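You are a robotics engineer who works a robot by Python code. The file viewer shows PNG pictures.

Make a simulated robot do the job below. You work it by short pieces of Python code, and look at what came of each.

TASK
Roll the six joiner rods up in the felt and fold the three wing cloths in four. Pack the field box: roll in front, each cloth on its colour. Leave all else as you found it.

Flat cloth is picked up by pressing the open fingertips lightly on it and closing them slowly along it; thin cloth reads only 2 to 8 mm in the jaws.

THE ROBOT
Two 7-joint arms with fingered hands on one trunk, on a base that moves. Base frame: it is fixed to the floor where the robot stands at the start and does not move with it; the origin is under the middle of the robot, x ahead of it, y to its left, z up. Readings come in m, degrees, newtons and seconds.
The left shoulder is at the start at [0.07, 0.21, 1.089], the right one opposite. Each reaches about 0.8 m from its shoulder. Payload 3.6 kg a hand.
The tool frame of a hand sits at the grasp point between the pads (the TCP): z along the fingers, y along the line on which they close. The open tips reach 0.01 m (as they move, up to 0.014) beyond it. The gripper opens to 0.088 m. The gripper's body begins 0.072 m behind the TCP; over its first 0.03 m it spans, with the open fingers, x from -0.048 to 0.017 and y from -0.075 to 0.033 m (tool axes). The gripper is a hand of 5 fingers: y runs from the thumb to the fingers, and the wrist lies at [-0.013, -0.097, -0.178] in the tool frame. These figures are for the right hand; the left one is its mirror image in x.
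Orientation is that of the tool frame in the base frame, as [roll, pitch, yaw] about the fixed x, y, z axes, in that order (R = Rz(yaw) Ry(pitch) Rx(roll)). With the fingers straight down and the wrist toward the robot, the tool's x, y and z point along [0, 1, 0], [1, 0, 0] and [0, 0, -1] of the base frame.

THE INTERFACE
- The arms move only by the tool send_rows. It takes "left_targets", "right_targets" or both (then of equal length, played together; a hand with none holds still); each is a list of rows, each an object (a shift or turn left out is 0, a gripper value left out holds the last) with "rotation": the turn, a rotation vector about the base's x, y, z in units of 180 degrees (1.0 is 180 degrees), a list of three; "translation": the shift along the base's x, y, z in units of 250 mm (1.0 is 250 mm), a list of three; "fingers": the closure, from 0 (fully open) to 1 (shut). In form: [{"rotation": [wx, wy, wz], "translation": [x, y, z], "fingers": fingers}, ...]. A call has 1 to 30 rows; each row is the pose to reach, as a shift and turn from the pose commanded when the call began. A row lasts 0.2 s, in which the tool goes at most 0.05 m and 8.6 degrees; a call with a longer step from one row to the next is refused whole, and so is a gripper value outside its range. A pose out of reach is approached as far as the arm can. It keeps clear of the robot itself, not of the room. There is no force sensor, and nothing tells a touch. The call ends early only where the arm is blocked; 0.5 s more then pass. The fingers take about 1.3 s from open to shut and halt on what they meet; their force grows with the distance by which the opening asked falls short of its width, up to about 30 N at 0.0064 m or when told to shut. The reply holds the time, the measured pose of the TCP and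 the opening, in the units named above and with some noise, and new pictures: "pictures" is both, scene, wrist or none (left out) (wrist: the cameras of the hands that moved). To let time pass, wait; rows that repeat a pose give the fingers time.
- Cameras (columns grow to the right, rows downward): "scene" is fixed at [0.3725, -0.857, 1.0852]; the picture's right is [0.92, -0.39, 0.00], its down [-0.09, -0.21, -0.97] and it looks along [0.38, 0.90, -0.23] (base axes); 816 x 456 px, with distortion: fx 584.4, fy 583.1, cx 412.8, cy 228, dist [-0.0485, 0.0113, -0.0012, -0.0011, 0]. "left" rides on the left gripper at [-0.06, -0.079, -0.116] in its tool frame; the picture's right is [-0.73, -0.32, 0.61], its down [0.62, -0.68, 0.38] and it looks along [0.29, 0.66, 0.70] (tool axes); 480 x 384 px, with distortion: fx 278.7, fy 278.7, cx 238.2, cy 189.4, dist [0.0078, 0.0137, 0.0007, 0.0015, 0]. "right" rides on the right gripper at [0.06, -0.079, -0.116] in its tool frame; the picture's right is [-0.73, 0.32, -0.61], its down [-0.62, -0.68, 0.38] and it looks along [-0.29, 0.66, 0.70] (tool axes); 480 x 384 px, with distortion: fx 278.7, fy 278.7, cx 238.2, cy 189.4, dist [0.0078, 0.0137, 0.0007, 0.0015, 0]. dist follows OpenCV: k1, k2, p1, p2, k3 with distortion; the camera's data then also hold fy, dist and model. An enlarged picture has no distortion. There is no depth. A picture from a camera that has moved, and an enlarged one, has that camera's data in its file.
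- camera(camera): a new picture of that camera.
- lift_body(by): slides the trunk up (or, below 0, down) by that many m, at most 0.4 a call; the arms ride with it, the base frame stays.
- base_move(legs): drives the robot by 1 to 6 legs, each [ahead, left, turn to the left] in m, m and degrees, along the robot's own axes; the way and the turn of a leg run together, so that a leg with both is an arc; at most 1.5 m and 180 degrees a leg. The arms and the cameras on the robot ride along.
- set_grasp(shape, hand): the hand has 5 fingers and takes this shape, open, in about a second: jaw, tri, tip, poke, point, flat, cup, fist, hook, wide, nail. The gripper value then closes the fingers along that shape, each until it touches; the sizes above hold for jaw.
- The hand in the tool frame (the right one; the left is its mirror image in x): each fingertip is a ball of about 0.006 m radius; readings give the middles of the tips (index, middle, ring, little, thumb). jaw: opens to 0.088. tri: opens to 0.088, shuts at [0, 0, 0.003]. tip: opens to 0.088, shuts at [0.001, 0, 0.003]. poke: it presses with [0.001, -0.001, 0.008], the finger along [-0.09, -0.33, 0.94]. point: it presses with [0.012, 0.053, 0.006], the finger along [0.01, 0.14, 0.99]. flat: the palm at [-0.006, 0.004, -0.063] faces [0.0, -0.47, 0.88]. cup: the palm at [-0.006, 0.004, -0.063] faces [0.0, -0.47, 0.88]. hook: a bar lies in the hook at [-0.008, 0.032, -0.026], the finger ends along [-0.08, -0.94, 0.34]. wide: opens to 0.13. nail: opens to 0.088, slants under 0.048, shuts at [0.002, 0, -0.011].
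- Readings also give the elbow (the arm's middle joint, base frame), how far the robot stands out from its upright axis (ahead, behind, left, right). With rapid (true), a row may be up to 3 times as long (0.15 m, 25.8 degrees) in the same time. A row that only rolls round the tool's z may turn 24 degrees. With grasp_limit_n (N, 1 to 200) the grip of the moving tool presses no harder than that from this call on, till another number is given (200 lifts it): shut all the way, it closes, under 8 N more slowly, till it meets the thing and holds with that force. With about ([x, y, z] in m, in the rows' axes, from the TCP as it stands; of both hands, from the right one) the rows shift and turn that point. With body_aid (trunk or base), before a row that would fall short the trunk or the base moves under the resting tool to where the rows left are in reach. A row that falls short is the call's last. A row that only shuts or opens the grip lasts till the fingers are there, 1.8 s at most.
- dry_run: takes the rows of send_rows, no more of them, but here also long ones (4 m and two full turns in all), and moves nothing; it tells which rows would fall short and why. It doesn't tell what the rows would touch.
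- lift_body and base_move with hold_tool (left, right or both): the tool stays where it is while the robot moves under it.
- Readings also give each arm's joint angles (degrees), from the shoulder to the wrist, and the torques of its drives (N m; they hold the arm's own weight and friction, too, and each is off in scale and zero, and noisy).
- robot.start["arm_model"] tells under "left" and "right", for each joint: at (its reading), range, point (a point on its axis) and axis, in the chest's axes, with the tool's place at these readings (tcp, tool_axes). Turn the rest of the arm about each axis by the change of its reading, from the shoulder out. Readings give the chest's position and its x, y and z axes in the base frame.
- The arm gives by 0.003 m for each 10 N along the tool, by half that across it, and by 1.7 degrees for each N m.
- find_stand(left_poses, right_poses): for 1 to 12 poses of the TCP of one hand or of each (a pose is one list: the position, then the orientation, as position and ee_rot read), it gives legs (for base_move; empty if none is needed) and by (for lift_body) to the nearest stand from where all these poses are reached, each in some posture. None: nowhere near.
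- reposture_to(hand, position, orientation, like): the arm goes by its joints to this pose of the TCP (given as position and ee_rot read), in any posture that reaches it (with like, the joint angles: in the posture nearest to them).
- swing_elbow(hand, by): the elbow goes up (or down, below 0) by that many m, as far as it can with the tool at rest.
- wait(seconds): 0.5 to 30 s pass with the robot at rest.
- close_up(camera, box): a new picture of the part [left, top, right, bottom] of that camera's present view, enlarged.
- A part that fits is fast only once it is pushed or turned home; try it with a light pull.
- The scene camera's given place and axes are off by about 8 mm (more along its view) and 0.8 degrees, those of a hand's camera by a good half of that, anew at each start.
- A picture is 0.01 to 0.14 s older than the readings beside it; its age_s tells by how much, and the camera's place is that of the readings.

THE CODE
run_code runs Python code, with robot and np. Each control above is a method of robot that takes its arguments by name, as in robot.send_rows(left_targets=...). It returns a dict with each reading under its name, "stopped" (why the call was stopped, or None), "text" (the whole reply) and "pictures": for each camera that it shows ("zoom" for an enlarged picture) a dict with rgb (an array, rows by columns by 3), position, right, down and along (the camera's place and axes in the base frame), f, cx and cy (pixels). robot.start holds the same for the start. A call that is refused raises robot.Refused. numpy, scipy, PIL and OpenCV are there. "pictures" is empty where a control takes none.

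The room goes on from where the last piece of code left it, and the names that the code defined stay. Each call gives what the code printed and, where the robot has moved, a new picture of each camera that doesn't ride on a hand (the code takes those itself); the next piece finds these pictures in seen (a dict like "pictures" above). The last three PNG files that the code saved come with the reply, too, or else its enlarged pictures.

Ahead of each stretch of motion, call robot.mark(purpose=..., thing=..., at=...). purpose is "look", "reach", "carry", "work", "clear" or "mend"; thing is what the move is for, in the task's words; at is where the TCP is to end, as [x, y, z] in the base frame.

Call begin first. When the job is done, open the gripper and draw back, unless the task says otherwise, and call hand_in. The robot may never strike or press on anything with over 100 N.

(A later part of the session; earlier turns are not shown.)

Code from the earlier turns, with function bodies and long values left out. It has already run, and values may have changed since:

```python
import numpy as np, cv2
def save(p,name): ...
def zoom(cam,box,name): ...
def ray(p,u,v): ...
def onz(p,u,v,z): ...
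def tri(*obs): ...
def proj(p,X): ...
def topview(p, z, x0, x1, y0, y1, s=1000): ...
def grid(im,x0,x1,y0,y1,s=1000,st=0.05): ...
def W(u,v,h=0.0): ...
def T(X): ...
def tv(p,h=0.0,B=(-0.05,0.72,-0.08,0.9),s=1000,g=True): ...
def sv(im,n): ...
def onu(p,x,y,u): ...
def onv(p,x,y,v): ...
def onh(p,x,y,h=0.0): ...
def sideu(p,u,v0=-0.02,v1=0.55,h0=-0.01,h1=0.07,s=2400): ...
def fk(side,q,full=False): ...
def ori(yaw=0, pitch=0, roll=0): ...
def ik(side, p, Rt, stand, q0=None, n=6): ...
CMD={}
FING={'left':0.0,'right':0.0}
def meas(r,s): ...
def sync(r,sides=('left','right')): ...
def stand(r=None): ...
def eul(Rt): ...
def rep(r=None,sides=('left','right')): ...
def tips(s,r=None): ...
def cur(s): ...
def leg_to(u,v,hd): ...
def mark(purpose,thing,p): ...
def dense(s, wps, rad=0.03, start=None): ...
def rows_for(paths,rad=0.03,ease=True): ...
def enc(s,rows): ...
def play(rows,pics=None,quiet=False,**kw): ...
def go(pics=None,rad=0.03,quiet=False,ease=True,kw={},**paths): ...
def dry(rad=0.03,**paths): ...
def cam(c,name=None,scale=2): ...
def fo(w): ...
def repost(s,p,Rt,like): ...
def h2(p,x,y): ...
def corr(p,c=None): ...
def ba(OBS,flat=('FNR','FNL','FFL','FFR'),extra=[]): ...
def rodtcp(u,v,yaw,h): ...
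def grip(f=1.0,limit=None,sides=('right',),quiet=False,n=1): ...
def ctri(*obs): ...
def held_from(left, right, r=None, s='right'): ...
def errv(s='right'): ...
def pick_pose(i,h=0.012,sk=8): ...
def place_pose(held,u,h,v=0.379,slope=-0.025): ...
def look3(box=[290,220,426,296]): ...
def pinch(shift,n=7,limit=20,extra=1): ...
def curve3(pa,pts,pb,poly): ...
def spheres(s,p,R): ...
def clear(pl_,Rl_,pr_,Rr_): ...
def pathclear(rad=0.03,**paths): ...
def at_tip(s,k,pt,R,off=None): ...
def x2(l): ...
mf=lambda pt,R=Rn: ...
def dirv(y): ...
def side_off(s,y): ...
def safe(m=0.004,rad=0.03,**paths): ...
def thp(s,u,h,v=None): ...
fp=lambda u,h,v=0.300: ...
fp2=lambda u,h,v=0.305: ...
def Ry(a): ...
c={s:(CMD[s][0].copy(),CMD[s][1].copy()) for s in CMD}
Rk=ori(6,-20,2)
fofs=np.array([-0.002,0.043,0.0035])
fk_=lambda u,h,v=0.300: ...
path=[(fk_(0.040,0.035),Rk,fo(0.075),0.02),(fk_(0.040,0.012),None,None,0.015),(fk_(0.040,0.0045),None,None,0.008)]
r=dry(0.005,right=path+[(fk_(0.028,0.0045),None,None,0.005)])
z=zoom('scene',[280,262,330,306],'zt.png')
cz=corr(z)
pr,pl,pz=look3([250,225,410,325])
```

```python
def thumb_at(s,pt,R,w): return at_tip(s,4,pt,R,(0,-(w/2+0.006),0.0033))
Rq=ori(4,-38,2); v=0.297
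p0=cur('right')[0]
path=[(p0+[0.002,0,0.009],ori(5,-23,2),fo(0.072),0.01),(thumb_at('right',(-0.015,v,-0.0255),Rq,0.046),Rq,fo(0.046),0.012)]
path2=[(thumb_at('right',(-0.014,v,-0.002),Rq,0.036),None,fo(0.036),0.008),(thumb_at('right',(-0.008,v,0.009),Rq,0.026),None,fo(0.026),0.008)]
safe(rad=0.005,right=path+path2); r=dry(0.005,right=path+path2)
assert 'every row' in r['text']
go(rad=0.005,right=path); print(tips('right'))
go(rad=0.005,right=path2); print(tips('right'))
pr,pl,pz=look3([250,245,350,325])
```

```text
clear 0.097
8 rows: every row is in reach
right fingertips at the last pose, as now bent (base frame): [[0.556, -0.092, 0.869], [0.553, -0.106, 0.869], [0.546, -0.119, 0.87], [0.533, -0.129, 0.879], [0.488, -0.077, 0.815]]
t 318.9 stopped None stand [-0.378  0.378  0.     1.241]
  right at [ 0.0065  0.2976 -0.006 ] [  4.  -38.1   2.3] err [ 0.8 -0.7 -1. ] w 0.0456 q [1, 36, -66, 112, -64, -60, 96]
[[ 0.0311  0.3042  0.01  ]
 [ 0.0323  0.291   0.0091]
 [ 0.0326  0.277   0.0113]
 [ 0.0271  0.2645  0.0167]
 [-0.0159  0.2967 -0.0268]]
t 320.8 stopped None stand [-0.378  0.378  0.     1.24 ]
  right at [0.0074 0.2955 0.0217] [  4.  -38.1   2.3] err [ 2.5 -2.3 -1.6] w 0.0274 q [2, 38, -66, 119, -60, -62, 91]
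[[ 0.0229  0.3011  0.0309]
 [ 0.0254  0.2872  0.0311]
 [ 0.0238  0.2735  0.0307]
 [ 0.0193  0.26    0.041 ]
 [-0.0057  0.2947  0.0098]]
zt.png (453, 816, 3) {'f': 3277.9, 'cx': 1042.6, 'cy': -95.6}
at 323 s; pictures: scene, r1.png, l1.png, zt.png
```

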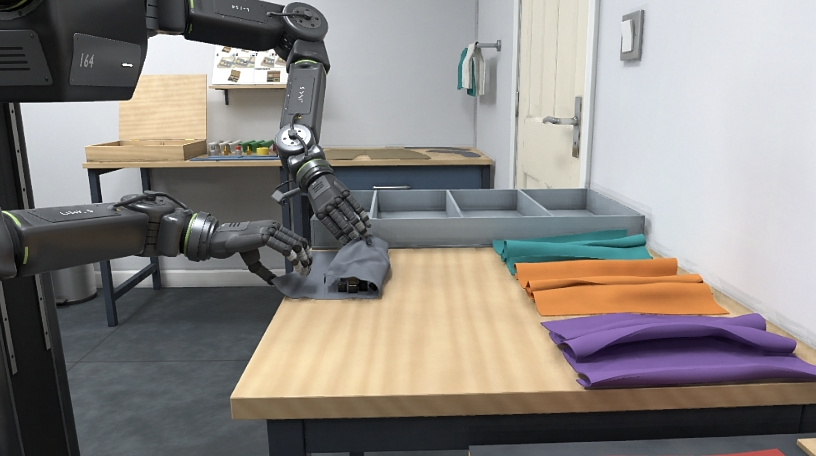

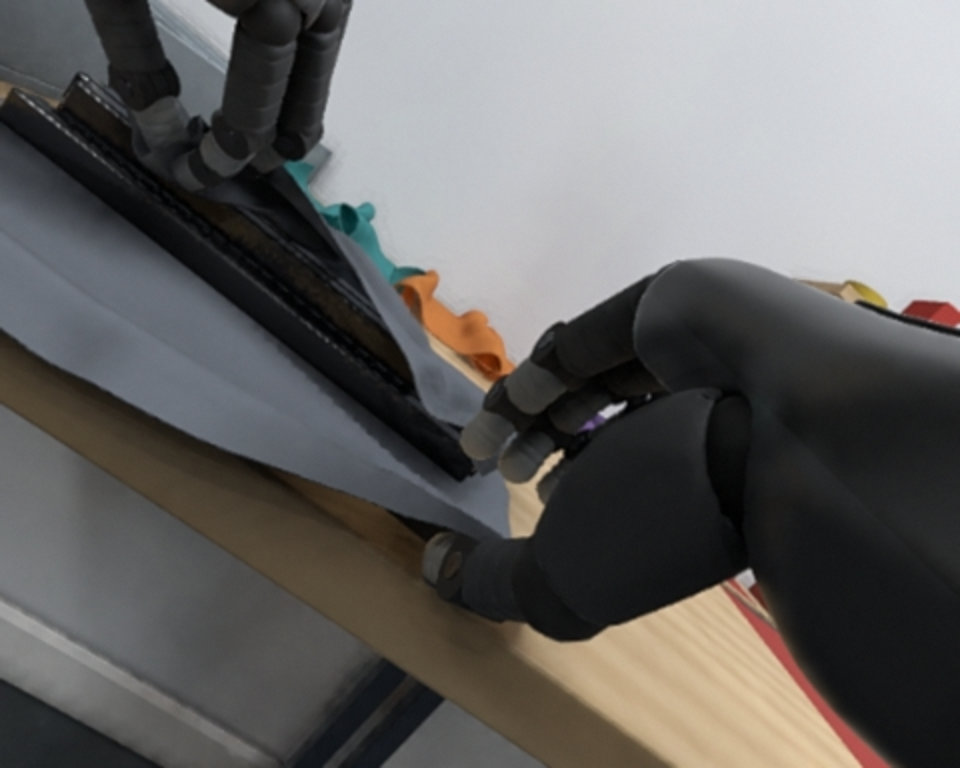

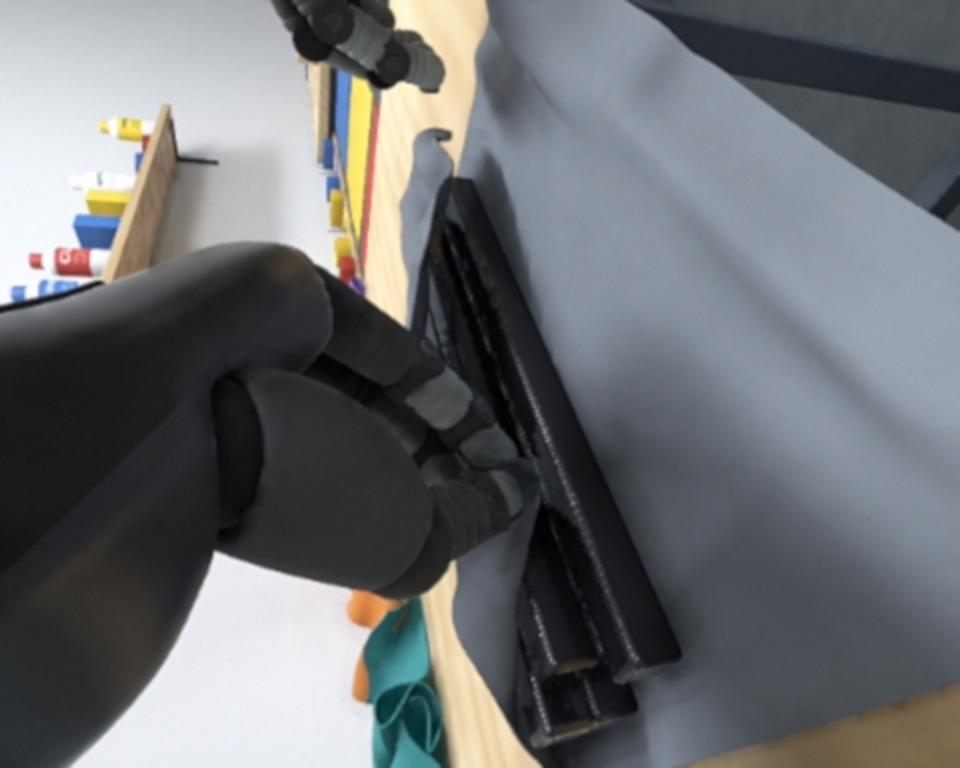

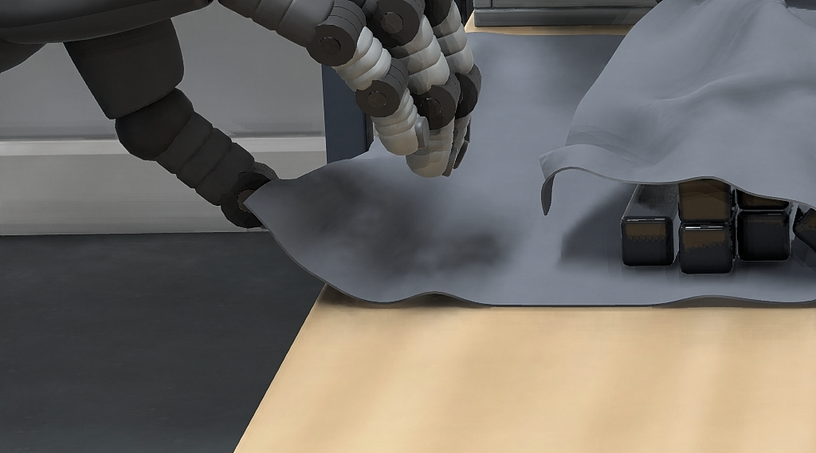

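```python
yv=Rq[:,1]
pinch({'right':-yv*0.013},n=4,limit=15)
print(tips('right'))
go(right=[((0.002,0.297,0.05),ori(2,-32,2),None,0.012)])
print(tips('right'))
pr,pl,pz=look3([255,215,415,315])
```

```text
t 327.0 stopped None stand [-0.378  0.378  0.     1.24 ]
  right at [-0.0034  0.296   0.0152] [  4.  -38.1   2.3] err [ 1.9 -1.1 -0.1] w 0.0 q [0, 38, -67, 118, -63, -63, 92]
[[ 0.0009  0.3026  0.0137]
 [ 0.0026  0.2863  0.0123]
 [-0.0022  0.2734  0.0131]
 [-0.0067  0.2592  0.0219]
 [-0.0062  0.2948  0.0075]]
t 328.8 stopped None stand [-0.378  0.378  0.     1.24 ]
  right at [0.0032 0.2951 0.0482] [  1.8 -32.3   2.2] err [ 1.2 -1.9 -1.8] w 0.0 q [3, 38, -65, 127, -49, -69, 81]
[[ 0.006   0.3024  0.0461]
 [ 0.0089  0.2852  0.0454]
 [ 0.0033  0.2724  0.0462]
 [-0.0008  0.2585  0.0554]
 [ 0.0011  0.2944  0.043 ]]
zt.png (453, 816, 3) {'f': 2627.8, 'cx': 759.2, 'cy': 58.4}
at 331 s; pictures: scene, r1.png, l1.png, zt.png
```

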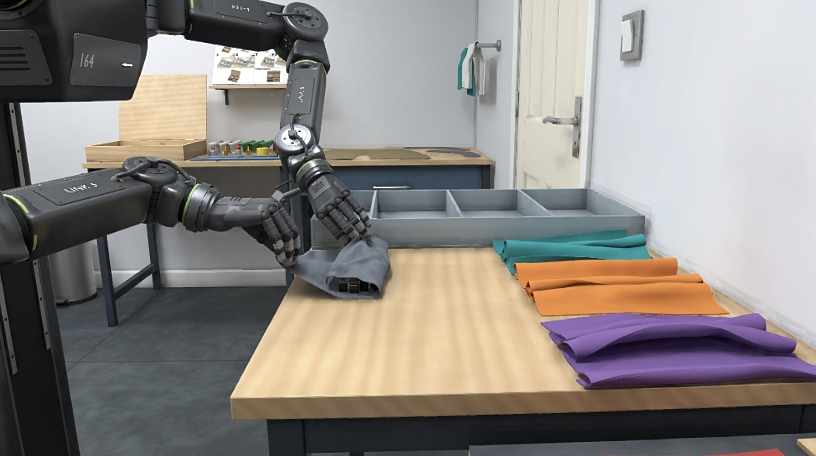

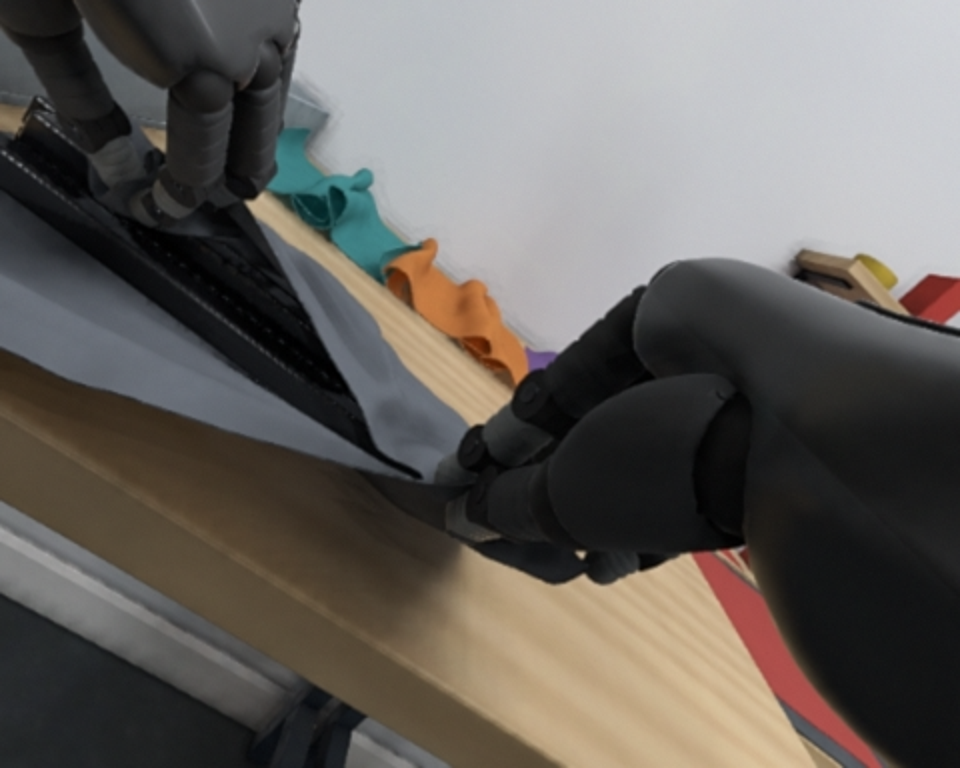

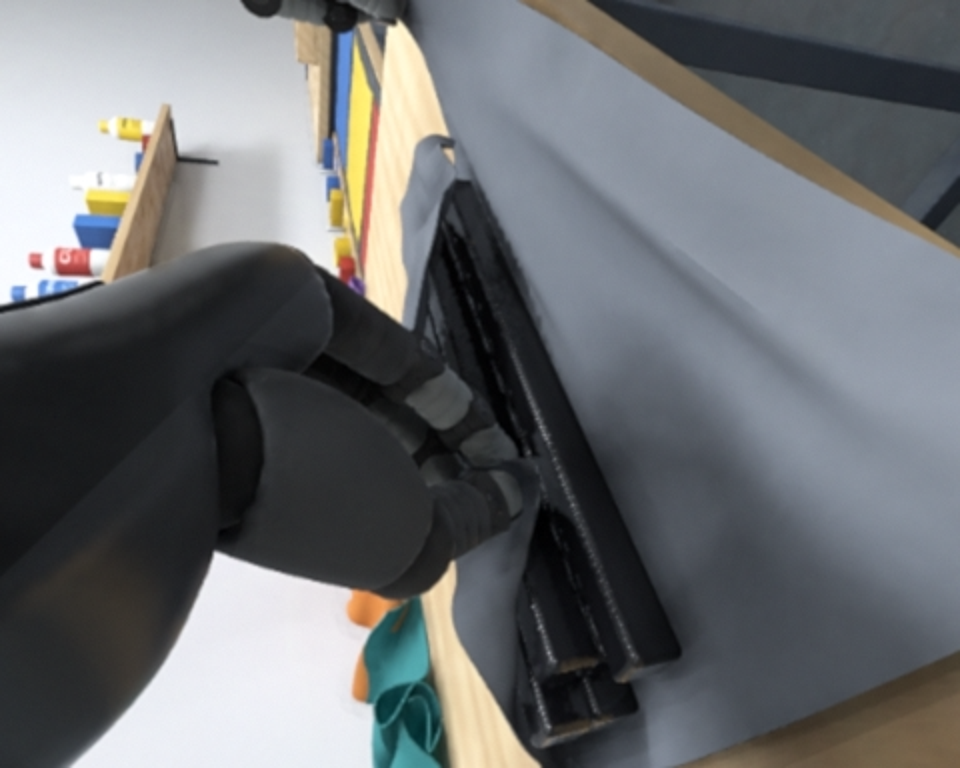

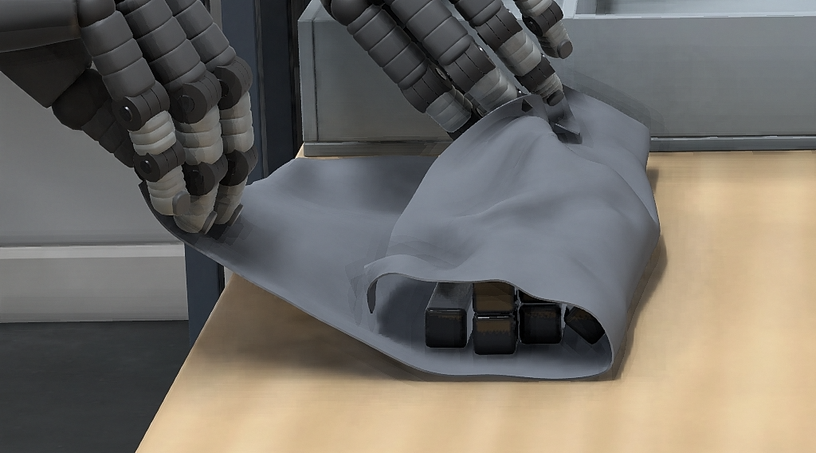

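```python
print(cur('left')[0], cur('right')[0], FING)
for X,e in curve3(pr,[(0,348),(70,380),(150,403),(250,438),(330,462)],pl,[(960,256),(880,215),(800,178),(720,125),(620,62),(525,2)]): print(X.round(3),e)
for x,y in [(960,256),(880,215),(800,178),(960,652),(760,738)]:
    print((x,y),[onh(corr(pl),x/2-.25,y/2-.25,h).round(3).tolist() for h in (0.002,0.012,0.022)])
for x,y in [(297,158),(270,175),(250,184)]:
    print((x,y),[onh(corr(pz),x,y,h).round(3).tolist() for h in (0.002,0.012,0.022)])
```

```text
[0.0811 0.4379 0.033 ] [0.002 0.297 0.05 ] {'left': 1.0, 'right': 1.0}
[-0.015  0.4    0.02 ] 0.4
[-0.014  0.387  0.022] 0.2
[-0.016  0.371  0.029] 0.2
[-0.009  0.351  0.032] 19.1
[-0.002  0.332  0.034] 35.5
(960, 256) [[-0.014, 0.467, 0.002], [-0.017, 0.472, 0.012], [-0.02, 0.478, 0.022]]
(880, 215) [[-0.013, 0.455, 0.002], [-0.016, 0.462, 0.012], [-0.02, 0.468, 0.022]]
(800, 178) [[-0.011, 0.439, 0.002], [-0.014, 0.448, 0.012], [-0.018, 0.457, 0.022]]
(960, 652) [[0.022, 0.501, 0.002], [0.014, 0.502, 0.012], [0.006, 0.503, 0.022]]
(760, 738) [[0.066, 0.5, 0.002], [0.053, 0.502, 0.012], [0.04, 0.503, 0.022]]
(297, 158) [[-0.003, 0.506, 0.002], [0.003, 0.469, 0.012], [0.009, 0.432, 0.022]]
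(270, 175) [[-0.009, 0.482, 0.002], [-0.003, 0.446, 0.012], [0.003, 0.409, 0.022]]
(250, 184) [[-0.015, 0.47, 0.002], [-0.008, 0.434, 0.012], [-0.002, 0.398, 0.022]]
at 331 s; pictures: none, as the robot has not moved
```

```python
p0,Rc=cur('left'); v=0.449
Rql=ori(-10,-38,-5)
Lp=[(p0+[-0.001,0.010,0.001],None,fo(0.026),0.005),((0.062,0.453,0.042),Ry(-30)@ori(-78,-2,0),None,0.02),((0.035,0.450,0.068),ori(-42,-20,8),fo(0.04),0.03),
    ((-0.002,0.446,0.035),ori(-12,-34,-4),fo(0.046),0.03),(thumb_at('left',(-0.030,v,-0.014),Rql,0.04),Rql,fo(0.04),0.02),(thumb_at('left',(-0.015,v,-0.014),Rql,0.04),Rql,fo(0.04),0.012)]
Rp=[((0.002,0.296,0.052),ori(9,-32,6),None,0.002)]
L2=[(thumb_at('left',(-0.013,v,0.002),Rql,0.034),None,fo(0.034),0.008),(thumb_at('left',(-0.001,v,0.013),Rql,0.026),None,fo(0.026),0.008)]
safe(rad=0.012,left=Lp+L2,right=Rp); r=dry(0.012,left=Lp+L2,right=Rp)
assert 'every row' in r['text']
mark('reach','near edge of the felt',(0.003,v,0.017))
go(rad=0.012,left=Lp,right=Rp); print(tips('left'))
pz0=zoom('scene',[255,215,415,315],'z0.png')
go(rad=0.004,left=L2); print(tips('left'))
pinch({'left':-Rql[:,1]*0.013},n=4,limit=15); print(tips('left'))
pl=cam('left','l1.png'); pz=zoom('scene',[255,215,415,315],'zt.png'); pz['cam']='scene'; pr=cam('right','r1.png')
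```

```text
clear 0.043
20 rows: every row is in reach
left fingertips at the last pose, as now bent (base frame): [[0.586, 0.041, 0.85], [0.594, 0.054, 0.848], [0.596, 0.068, 0.847], [0.6, 0.081, 0.855], [0.579, 0.05, 0.845]]
right fingertips at the last pose, as now bent (base frame): [[0.52, -0.08, 0.871], [0.52, -0.097, 0.869], [0.512, -0.109, 0.87], [0.505, -0.122, 0.878], [0.515, -0.087, 0.867]]
t 338.2 stopped None stand [-0.378  0.378  0.     1.239]
  left at [0.0022 0.4457 0.0036] [-10.1 -38.   -4.7] err [-1.  -0.4 -1. ] w 0.0394 q [28, 42, -98, 115, -56, -71, 108]
  right at [0.0038 0.2956 0.0519] [  9.  -31.9   5.9] err [ 1.8 -0.4 -0.1] w 0.0 q [5, 45, -64, 129, -44, -58, 84]
[[ 0.0227  0.4367  0.0174]
 [ 0.0261  0.4498  0.0157]
 [ 0.0288  0.4646  0.0182]
 [ 0.0258  0.4785  0.0266]
 [-0.0173  0.4491 -0.0147]]
z0.png (453, 816, 3) {'f': 2627.8, 'cx': 759.2, 'cy': 58.4}
t 339.7 stopped None stand [-0.378  0.378  0.     1.239]
  left at [0.0115 0.4464 0.0259] [-10.1 -38.1  -4.7] err [-0.3 -0.6 -1.4] w 0.0248 q [26, 44, -92, 119, -54, -68, 103]
[[ 0.0265  0.4382  0.0359]
 [ 0.031   0.4518  0.0334]
 [ 0.0315  0.466   0.0367]
 [ 0.03    0.4804  0.0442]
 [-0.0022  0.4483  0.0119]]
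t 341.5 stopped None stand [-0.378  0.378  0.     1.239]
  left at [0.003  0.4483 0.018 ] [-10.  -38.   -4.7] err [ 1.3 -0.5 -1.3] w 0.0 q [24, 44, -93, 118, -56, -69, 105]
[[0.0065 0.4419 0.0173]
 [0.0073 0.4564 0.0136]
 [0.0077 0.4705 0.0154]
 [0.005  0.485  0.0241]
 [0.0012 0.4486 0.0117]]
zt.png (453, 816, 3) {'f': 2627.8, 'cx': 759.2, 'cy': 58.4}
at 343 s; pictures: scene, l1.png, zt.png, r1.png
```

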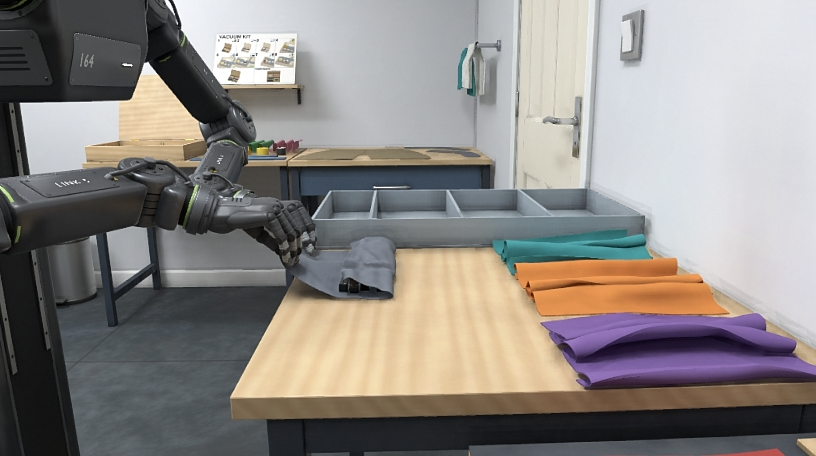

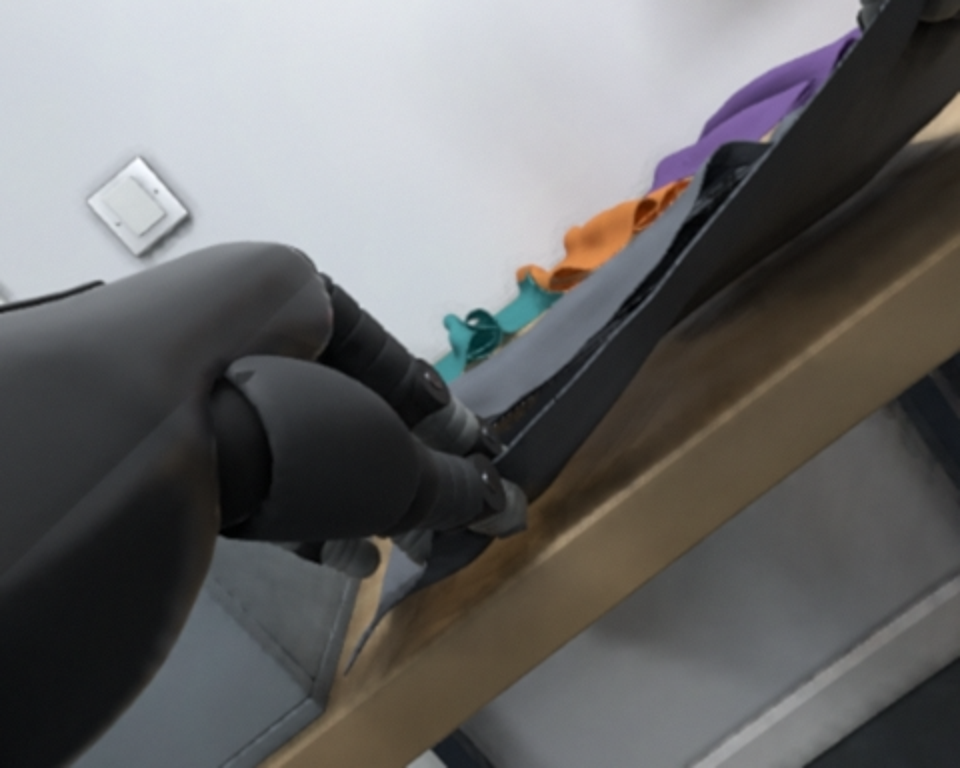

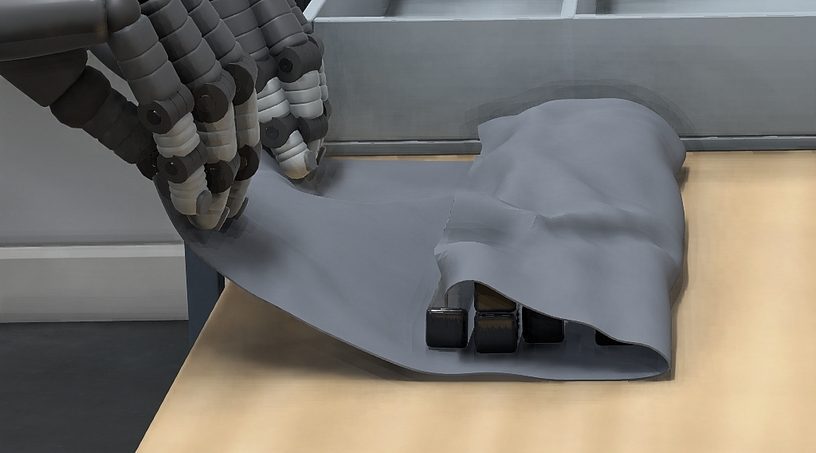

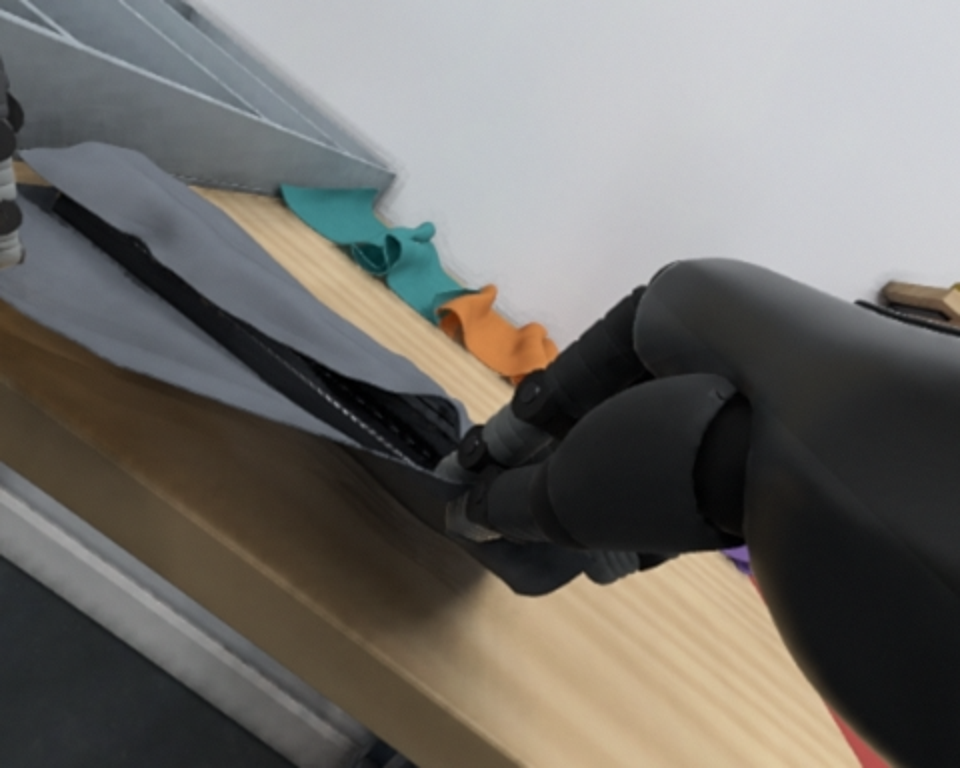

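```python
arc=[(0.025,0.068,-28),(0.060,0.090,-18),(0.090,0.099,-8),(0.125,0.092,2),(0.155,0.066,12),(0.169,0.038,18),(0.168,0.020,20)]
A={'right':[((u,0.297,h),ori(8,pt,6),None,0.016) for u,h,pt in arc],
   'left':[((u-0.003*(u>0.1),0.450,h-0.005*(h>0.05)),ori(-9,pt,-6),None,0.016) for u,h,pt in arc]}
safe(rad=0.015,**A); r=dry(0.015,**A)
assert 'every row' in r['text']
mark('work','felt round the rods',(0.168,0.297,0.02))
go(rad=0.015,**A)
print(tips('left'),tips('right'))
pr,pl,pz=look3([315,225,455,315])
```

```text
clear 0.011
17 rows: every row is in reach
left fingertips at the last pose, as now bent (base frame): [[0.724, -0.012, 0.833], [0.725, 0.004, 0.837], [0.735, 0.017, 0.836], [0.746, 0.027, 0.846], [0.719, -0.006, 0.837]]
right fingertips at the last pose, as now bent (base frame): [[0.673, -0.14, 0.838], [0.669, -0.157, 0.834], [0.664, -0.169, 0.839], [0.664, -0.184, 0.846], [0.666, -0.147, 0.838]]
t 347.1 stopped None stand [-0.378  0.378  0.     1.239]
  right at [0.1698 0.2964 0.02  ] [ 7.9 20.1  6.2] err [ 1.8 -0.6  0. ] w 0.0 q [54, 26, -71, 79, 50, -69, 46]
  left at [0.166  0.4498 0.0192] [-9.2 20.  -5.9] err [ 1.  -0.2 -0.8] w 0.0 q [59, 26, -79, 79, 54, -66, 48]
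[[0.17   0.4417 0.0125]
 [0.1631 0.4574 0.0165]
 [0.1677 0.4725 0.0168]
 [0.1744 0.4856 0.0255]
 [0.1621 0.4463 0.0179]] [[0.169  0.3039 0.0168]
 [0.172  0.2874 0.0131]
 [0.1704 0.2738 0.0178]
 [0.1766 0.26   0.0261]
 [0.1667 0.2944 0.0176]]
zt.png (453, 816, 3) {'f': 2925.2, 'cx': 547.3, 'cy': 15.0}
at 348 s; pictures: scene, r1.png, l1.png, zt.png
```

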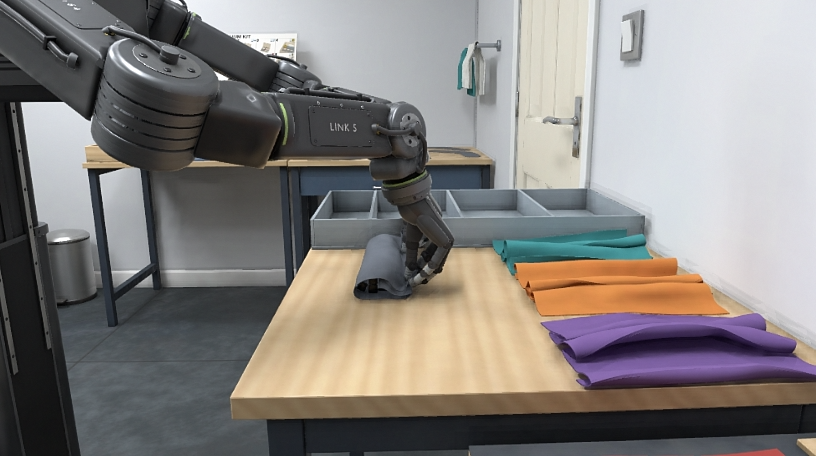

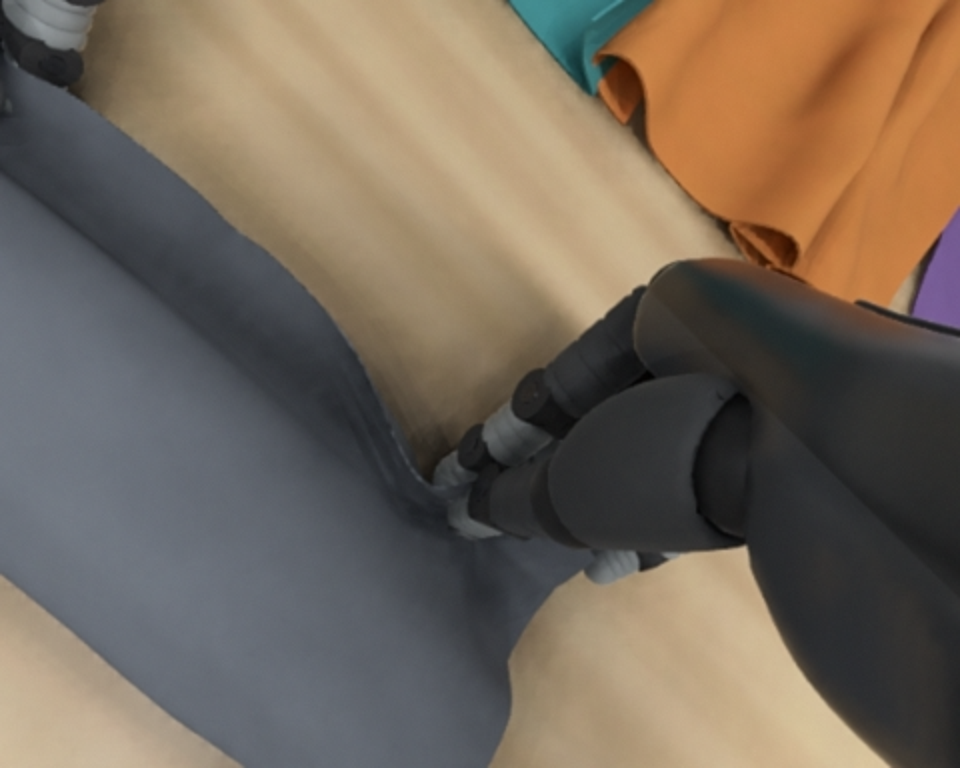

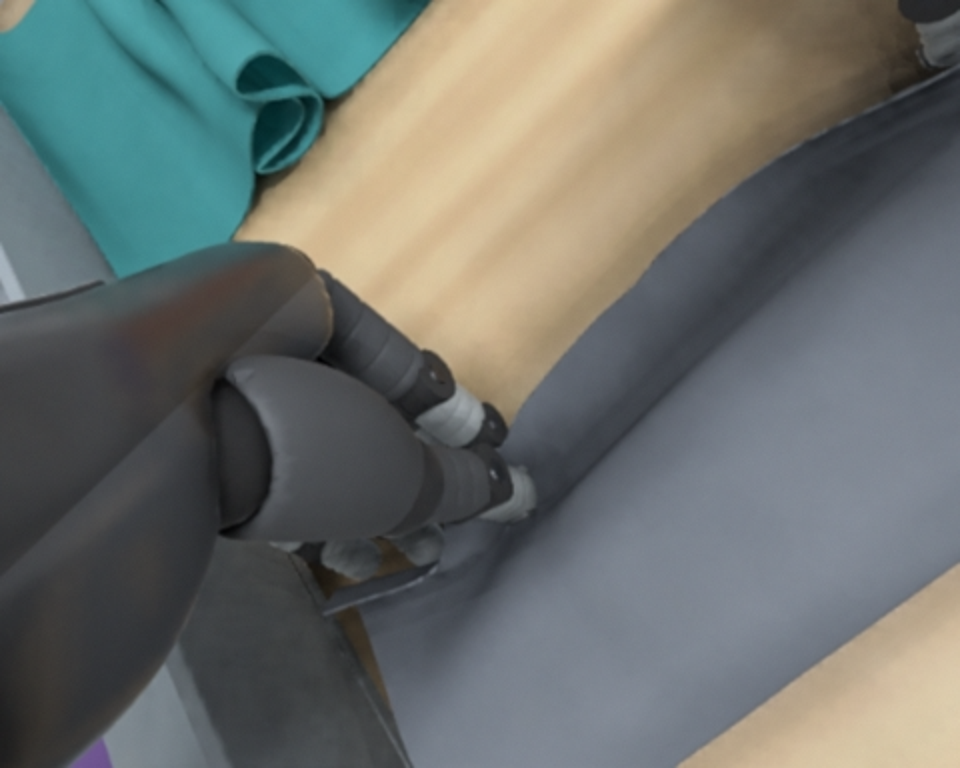

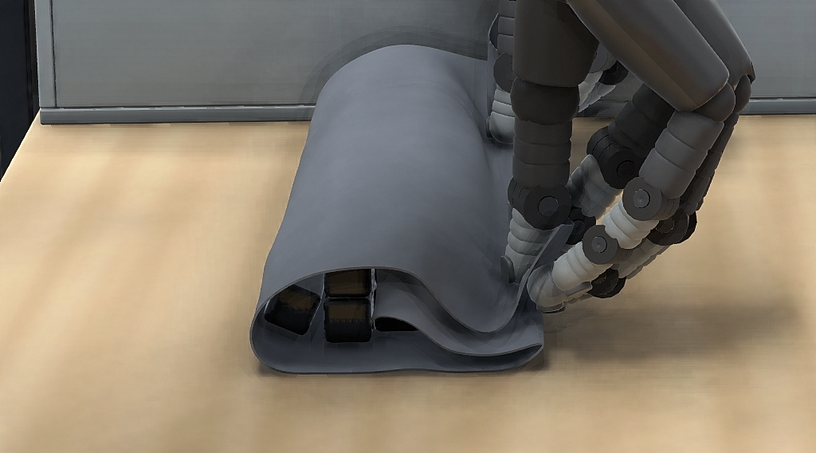

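```python
z=zoom('scene',[350,268,420,306],'zt.png'); z['cam']='scene'
for nm,(x,y) in dict(near=(250,335),far=(543,348),inner_edge=(376,320),stack=(348,340),top=(380,268)).items():
    print(nm,[onv(corr(pz),x,y,v).round(3).tolist() for v in (0.255,0.285)])
a=tv(corr(pl),0.012,(0.06,0.22,0.24,0.52),3000); b=tv(corr(pr),0.012,(0.06,0.22,0.24,0.52),3000)
sv(np.vstack([a,b]),'t1.png')
```

```text
zt.png (453, 816, 3) {'f': 6800.1, 'cx': 732.0, 'cy': -462.9}
near [[0.092, 0.255, 0.012], [0.089, 0.285, 0.002]]
far [[0.168, 0.255, 0.008], [0.169, 0.285, -0.003]]
inner_edge [[0.125, 0.255, 0.016], [0.124, 0.285, 0.006]]
stack [[0.117, 0.255, 0.01], [0.116, 0.285, -0.0]]
top [[0.126, 0.255, 0.03], [0.125, 0.285, 0.02]]
at 348 s; pictures: zt.png, t1.png
```

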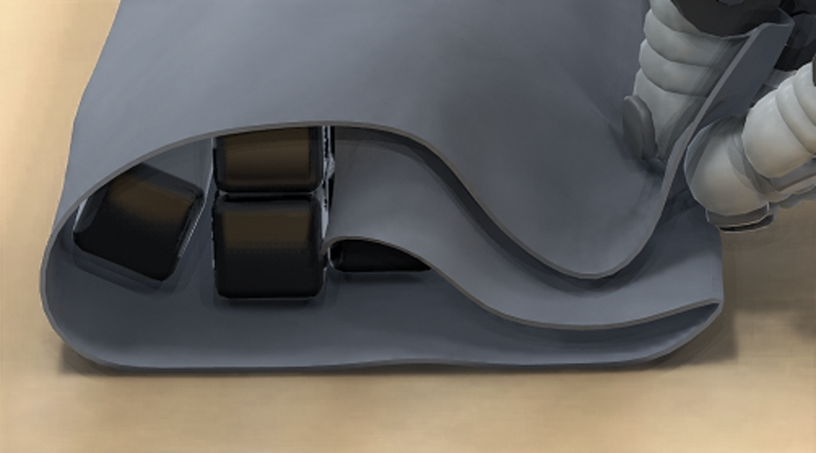

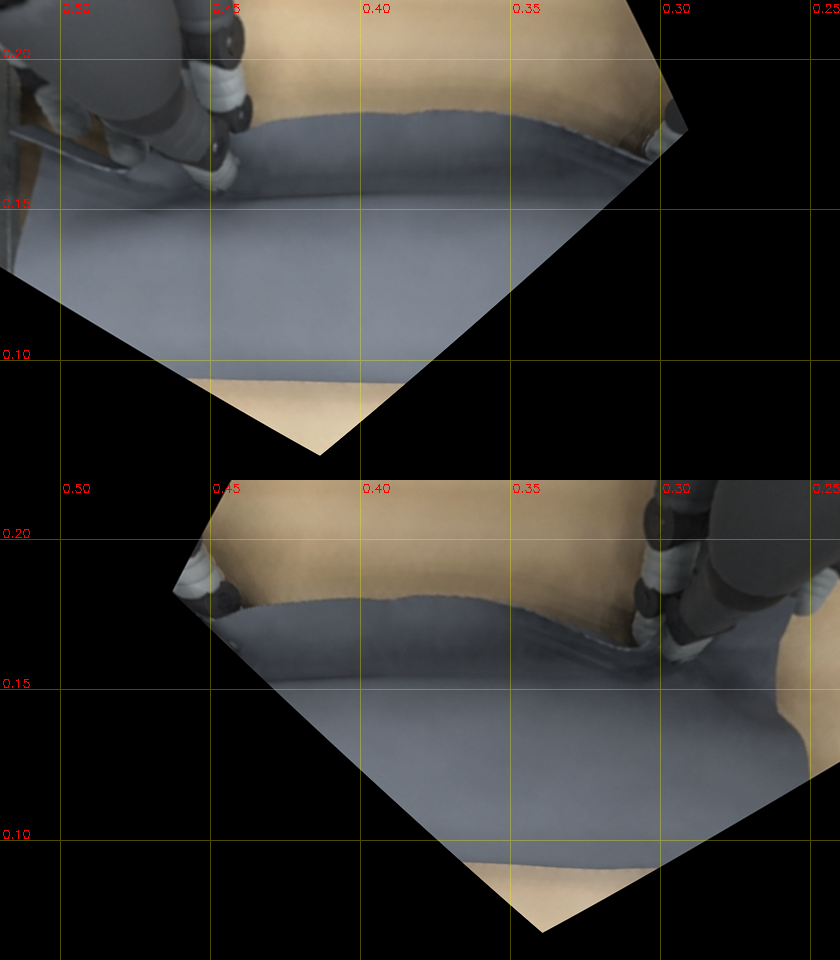

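```python
RG={'right':ori(4,-3,9),'left':ori(-4,-3,-8)}; VG={'right':0.311,'left':0.452}
def regrip(s):
    p0,Rc=cur(s); sg=1 if s=='right' else -1
    return [(p0+[0.010,0,0.006],ori(sg*8,12,sg*7),fo(0.022),0.006),((0.168,p0[1],0.055),ori(sg*6,5,sg*8),fo(0.05),0.018),((0.124,VG[s],0.052),RG[s],fo(0.076),0.02),((0.121,VG[s],0.03),None,None,0.012),((0.1205,VG[s],0.0138),None,None,0.01)]
print(clear(np.array((0.12,VG['left'],0.014)),RG['left'],np.array((0.12,VG['right'],0.014)),RG['right']))
path=regrip('right'); safe(rad=0.012,right=path); r=dry(0.012,right=path); assert 'every row' in r['text']
mark('reach','roll',(0.1205,VG['right'],0.0138))
go(rad=0.012,right=path); print(tips('right'))
pr,pl,pz=look3([315,225,455,315])
```

```text
(np.float64(0.012), (np.int64(0), np.int64(0)))
clear 0.012
11 rows: every row is in reach
right fingertips at the last pose, as now bent (base frame): [[0.635, -0.11, 0.833], [0.633, -0.127, 0.828], [0.624, -0.138, 0.831], [0.62, -0.152, 0.839], [0.629, -0.116, 0.831]]
t 350.3 stopped None stand [-0.378  0.378  0.     1.239]
  right at [0.1209 0.3111 0.0134] [ 3.9 -3.   9.1] err [ 0.4  0.1 -0.4] w 0.0768 q [40, 35, -72, 105, 14, -62, 73]
[[0.164  0.3204 0.0125]
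 [0.1652 0.3061 0.0101]
 [0.1673 0.2915 0.0123]
 [0.1665 0.2753 0.024 ]
 [0.0765 0.3092 0.0085]]
zt.png (453, 816, 3) {'f': 2925.2, 'cx': 547.3, 'cy': 15.0}
at 350 s; pictures: scene, r1.png, l1.png, zt.png
```

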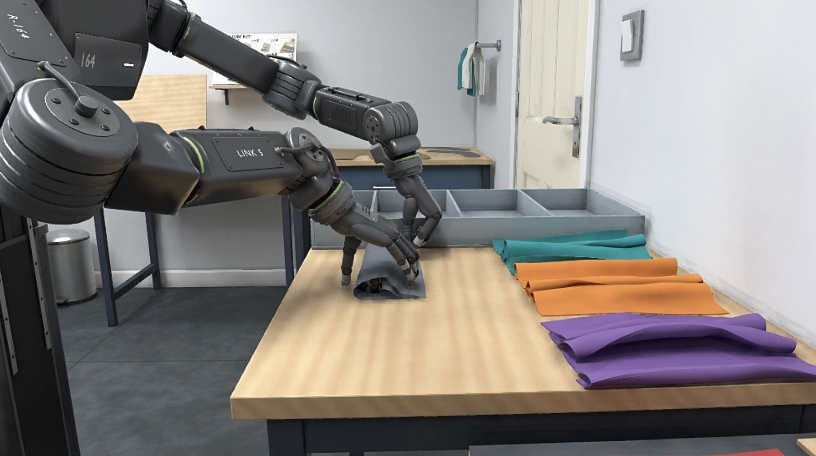

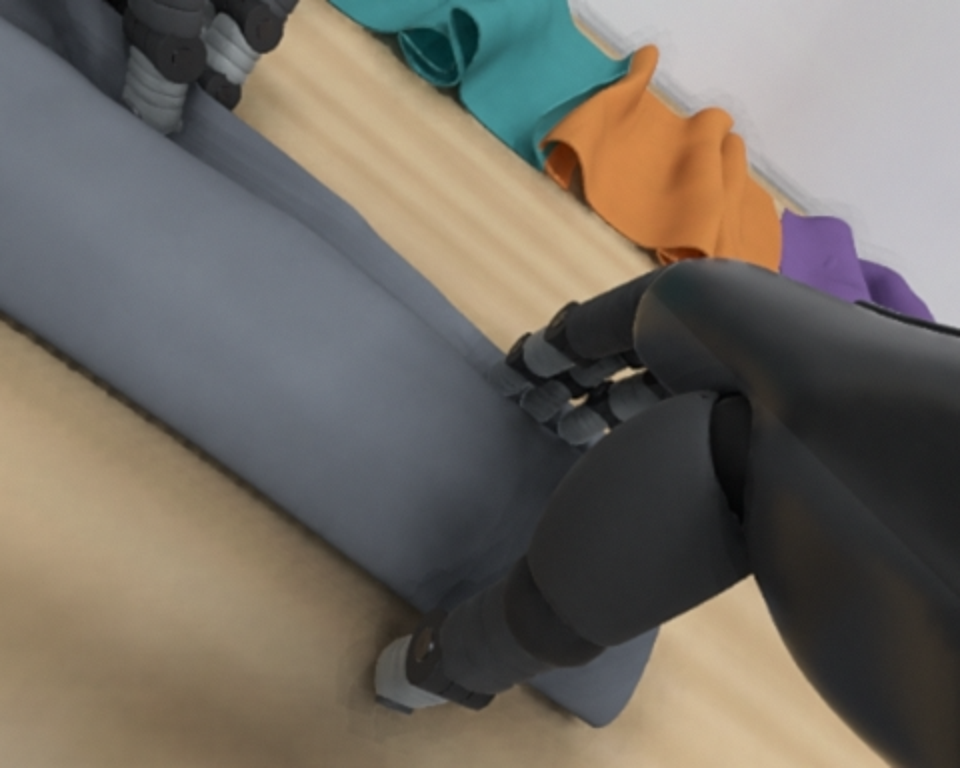

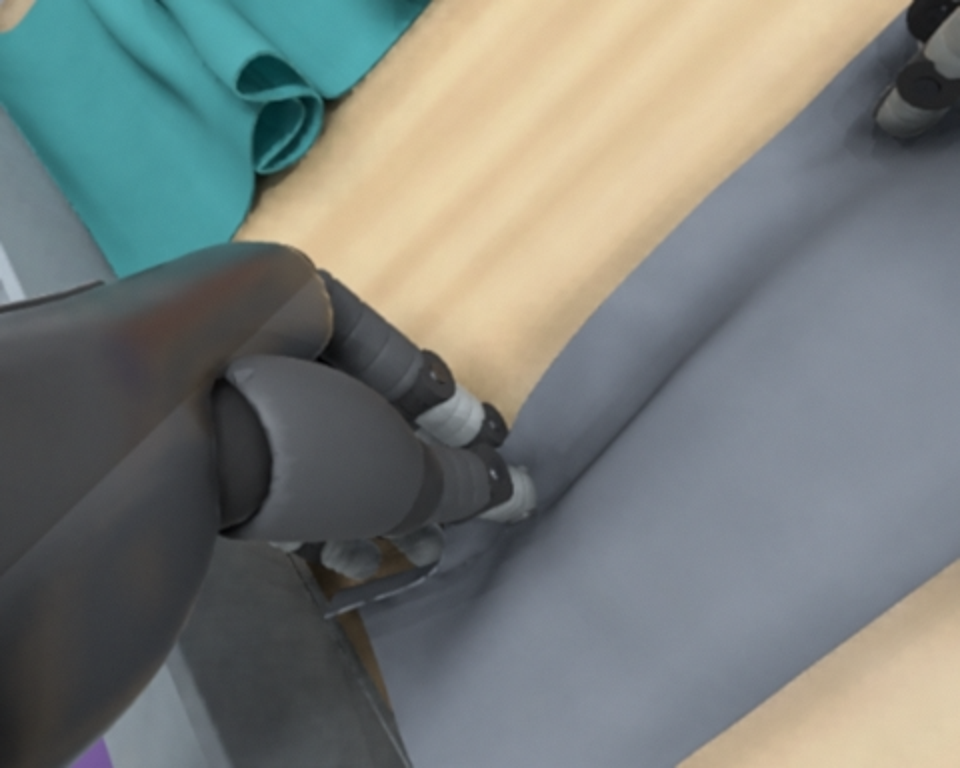

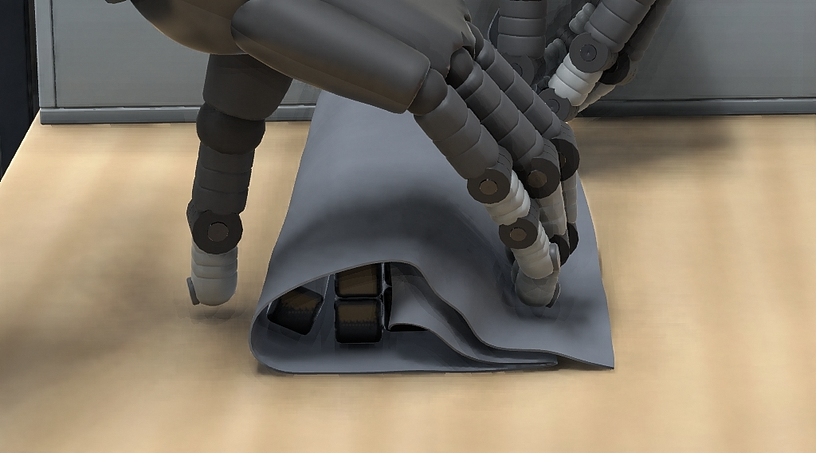

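```python
path=regrip('left'); safe(rad=0.012,left=path); r=dry(0.012,left=path); assert 'every row' in r['text']
mark('reach','roll',(0.1205,VG['left'],0.0138))
go(rad=0.012,left=path); print(tips('left'))
rows={}
for s in RG:
    p,R=cur(s); rows[s]=[(p+np.array([0.003,0,0.0005])*min(1,(i+1)/3),R,fo(0.076-0.007*(i+1))) for i in range(5)]+[(p+[0.003,0,0.0005],R,1.0)]*2
play(rows,grasp_limit_n=10)
print(tips('left'),tips('right'))
pr,pl,pz=look3([315,225,455,315])
```

```text
clear 0.012
11 rows: every row is in reach
left fingertips at the last pose, as now bent (base frame): [[0.687, 0.005, 0.829], [0.684, 0.022, 0.829], [0.693, 0.035, 0.829], [0.7, 0.048, 0.839], [0.68, 0.012, 0.83]]
t 353.0 stopped None stand [-0.378  0.378  0.     1.24 ]
  left at [0.1198 0.4506 0.013 ] [-4.3 -2.8 -7.7] err [-0.7 -1.4 -0.8] w 0.0776 q [46, 37, -80, 105, 15, -61, 78]
[[0.1625 0.4419 0.013 ]
 [0.1652 0.4562 0.0111]
 [0.1662 0.4701 0.0117]
 [0.1656 0.4853 0.0239]
 [0.0753 0.4542 0.0084]]
t 355.6 stopped None stand [-0.378  0.378  0.     1.24 ]
  right at [0.1259 0.3097 0.0143] [ 4.  -3.2  9.1] err [ 2.4 -1.3  0. ] w 0.048 q [40, 35, -72, 104, 14, -61, 73]
  left at [0.1236 0.4527 0.0124] [-4.4 -3.  -7.6] err [ 0.1  0.7 -1.9] w 0.0488 q [47, 37, -80, 104, 16, -60, 77]
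[[0.154  0.4453 0.0123]
 [0.1554 0.4581 0.0099]
 [0.1553 0.4739 0.0107]
 [0.1526 0.4872 0.0191]
 [0.0925 0.4552 0.0076]] [[0.1568 0.3184 0.014 ]
 [0.158  0.3036 0.0117]
 [0.1576 0.288  0.0125]
 [0.1544 0.2738 0.02  ]
 [0.0961 0.3081 0.0092]]
zt.png (453, 816, 3) {'f': 2925.2, 'cx': 547.3, 'cy': 15.0}
at 358 s; pictures: scene, r1.png, l1.png, zt.png
```

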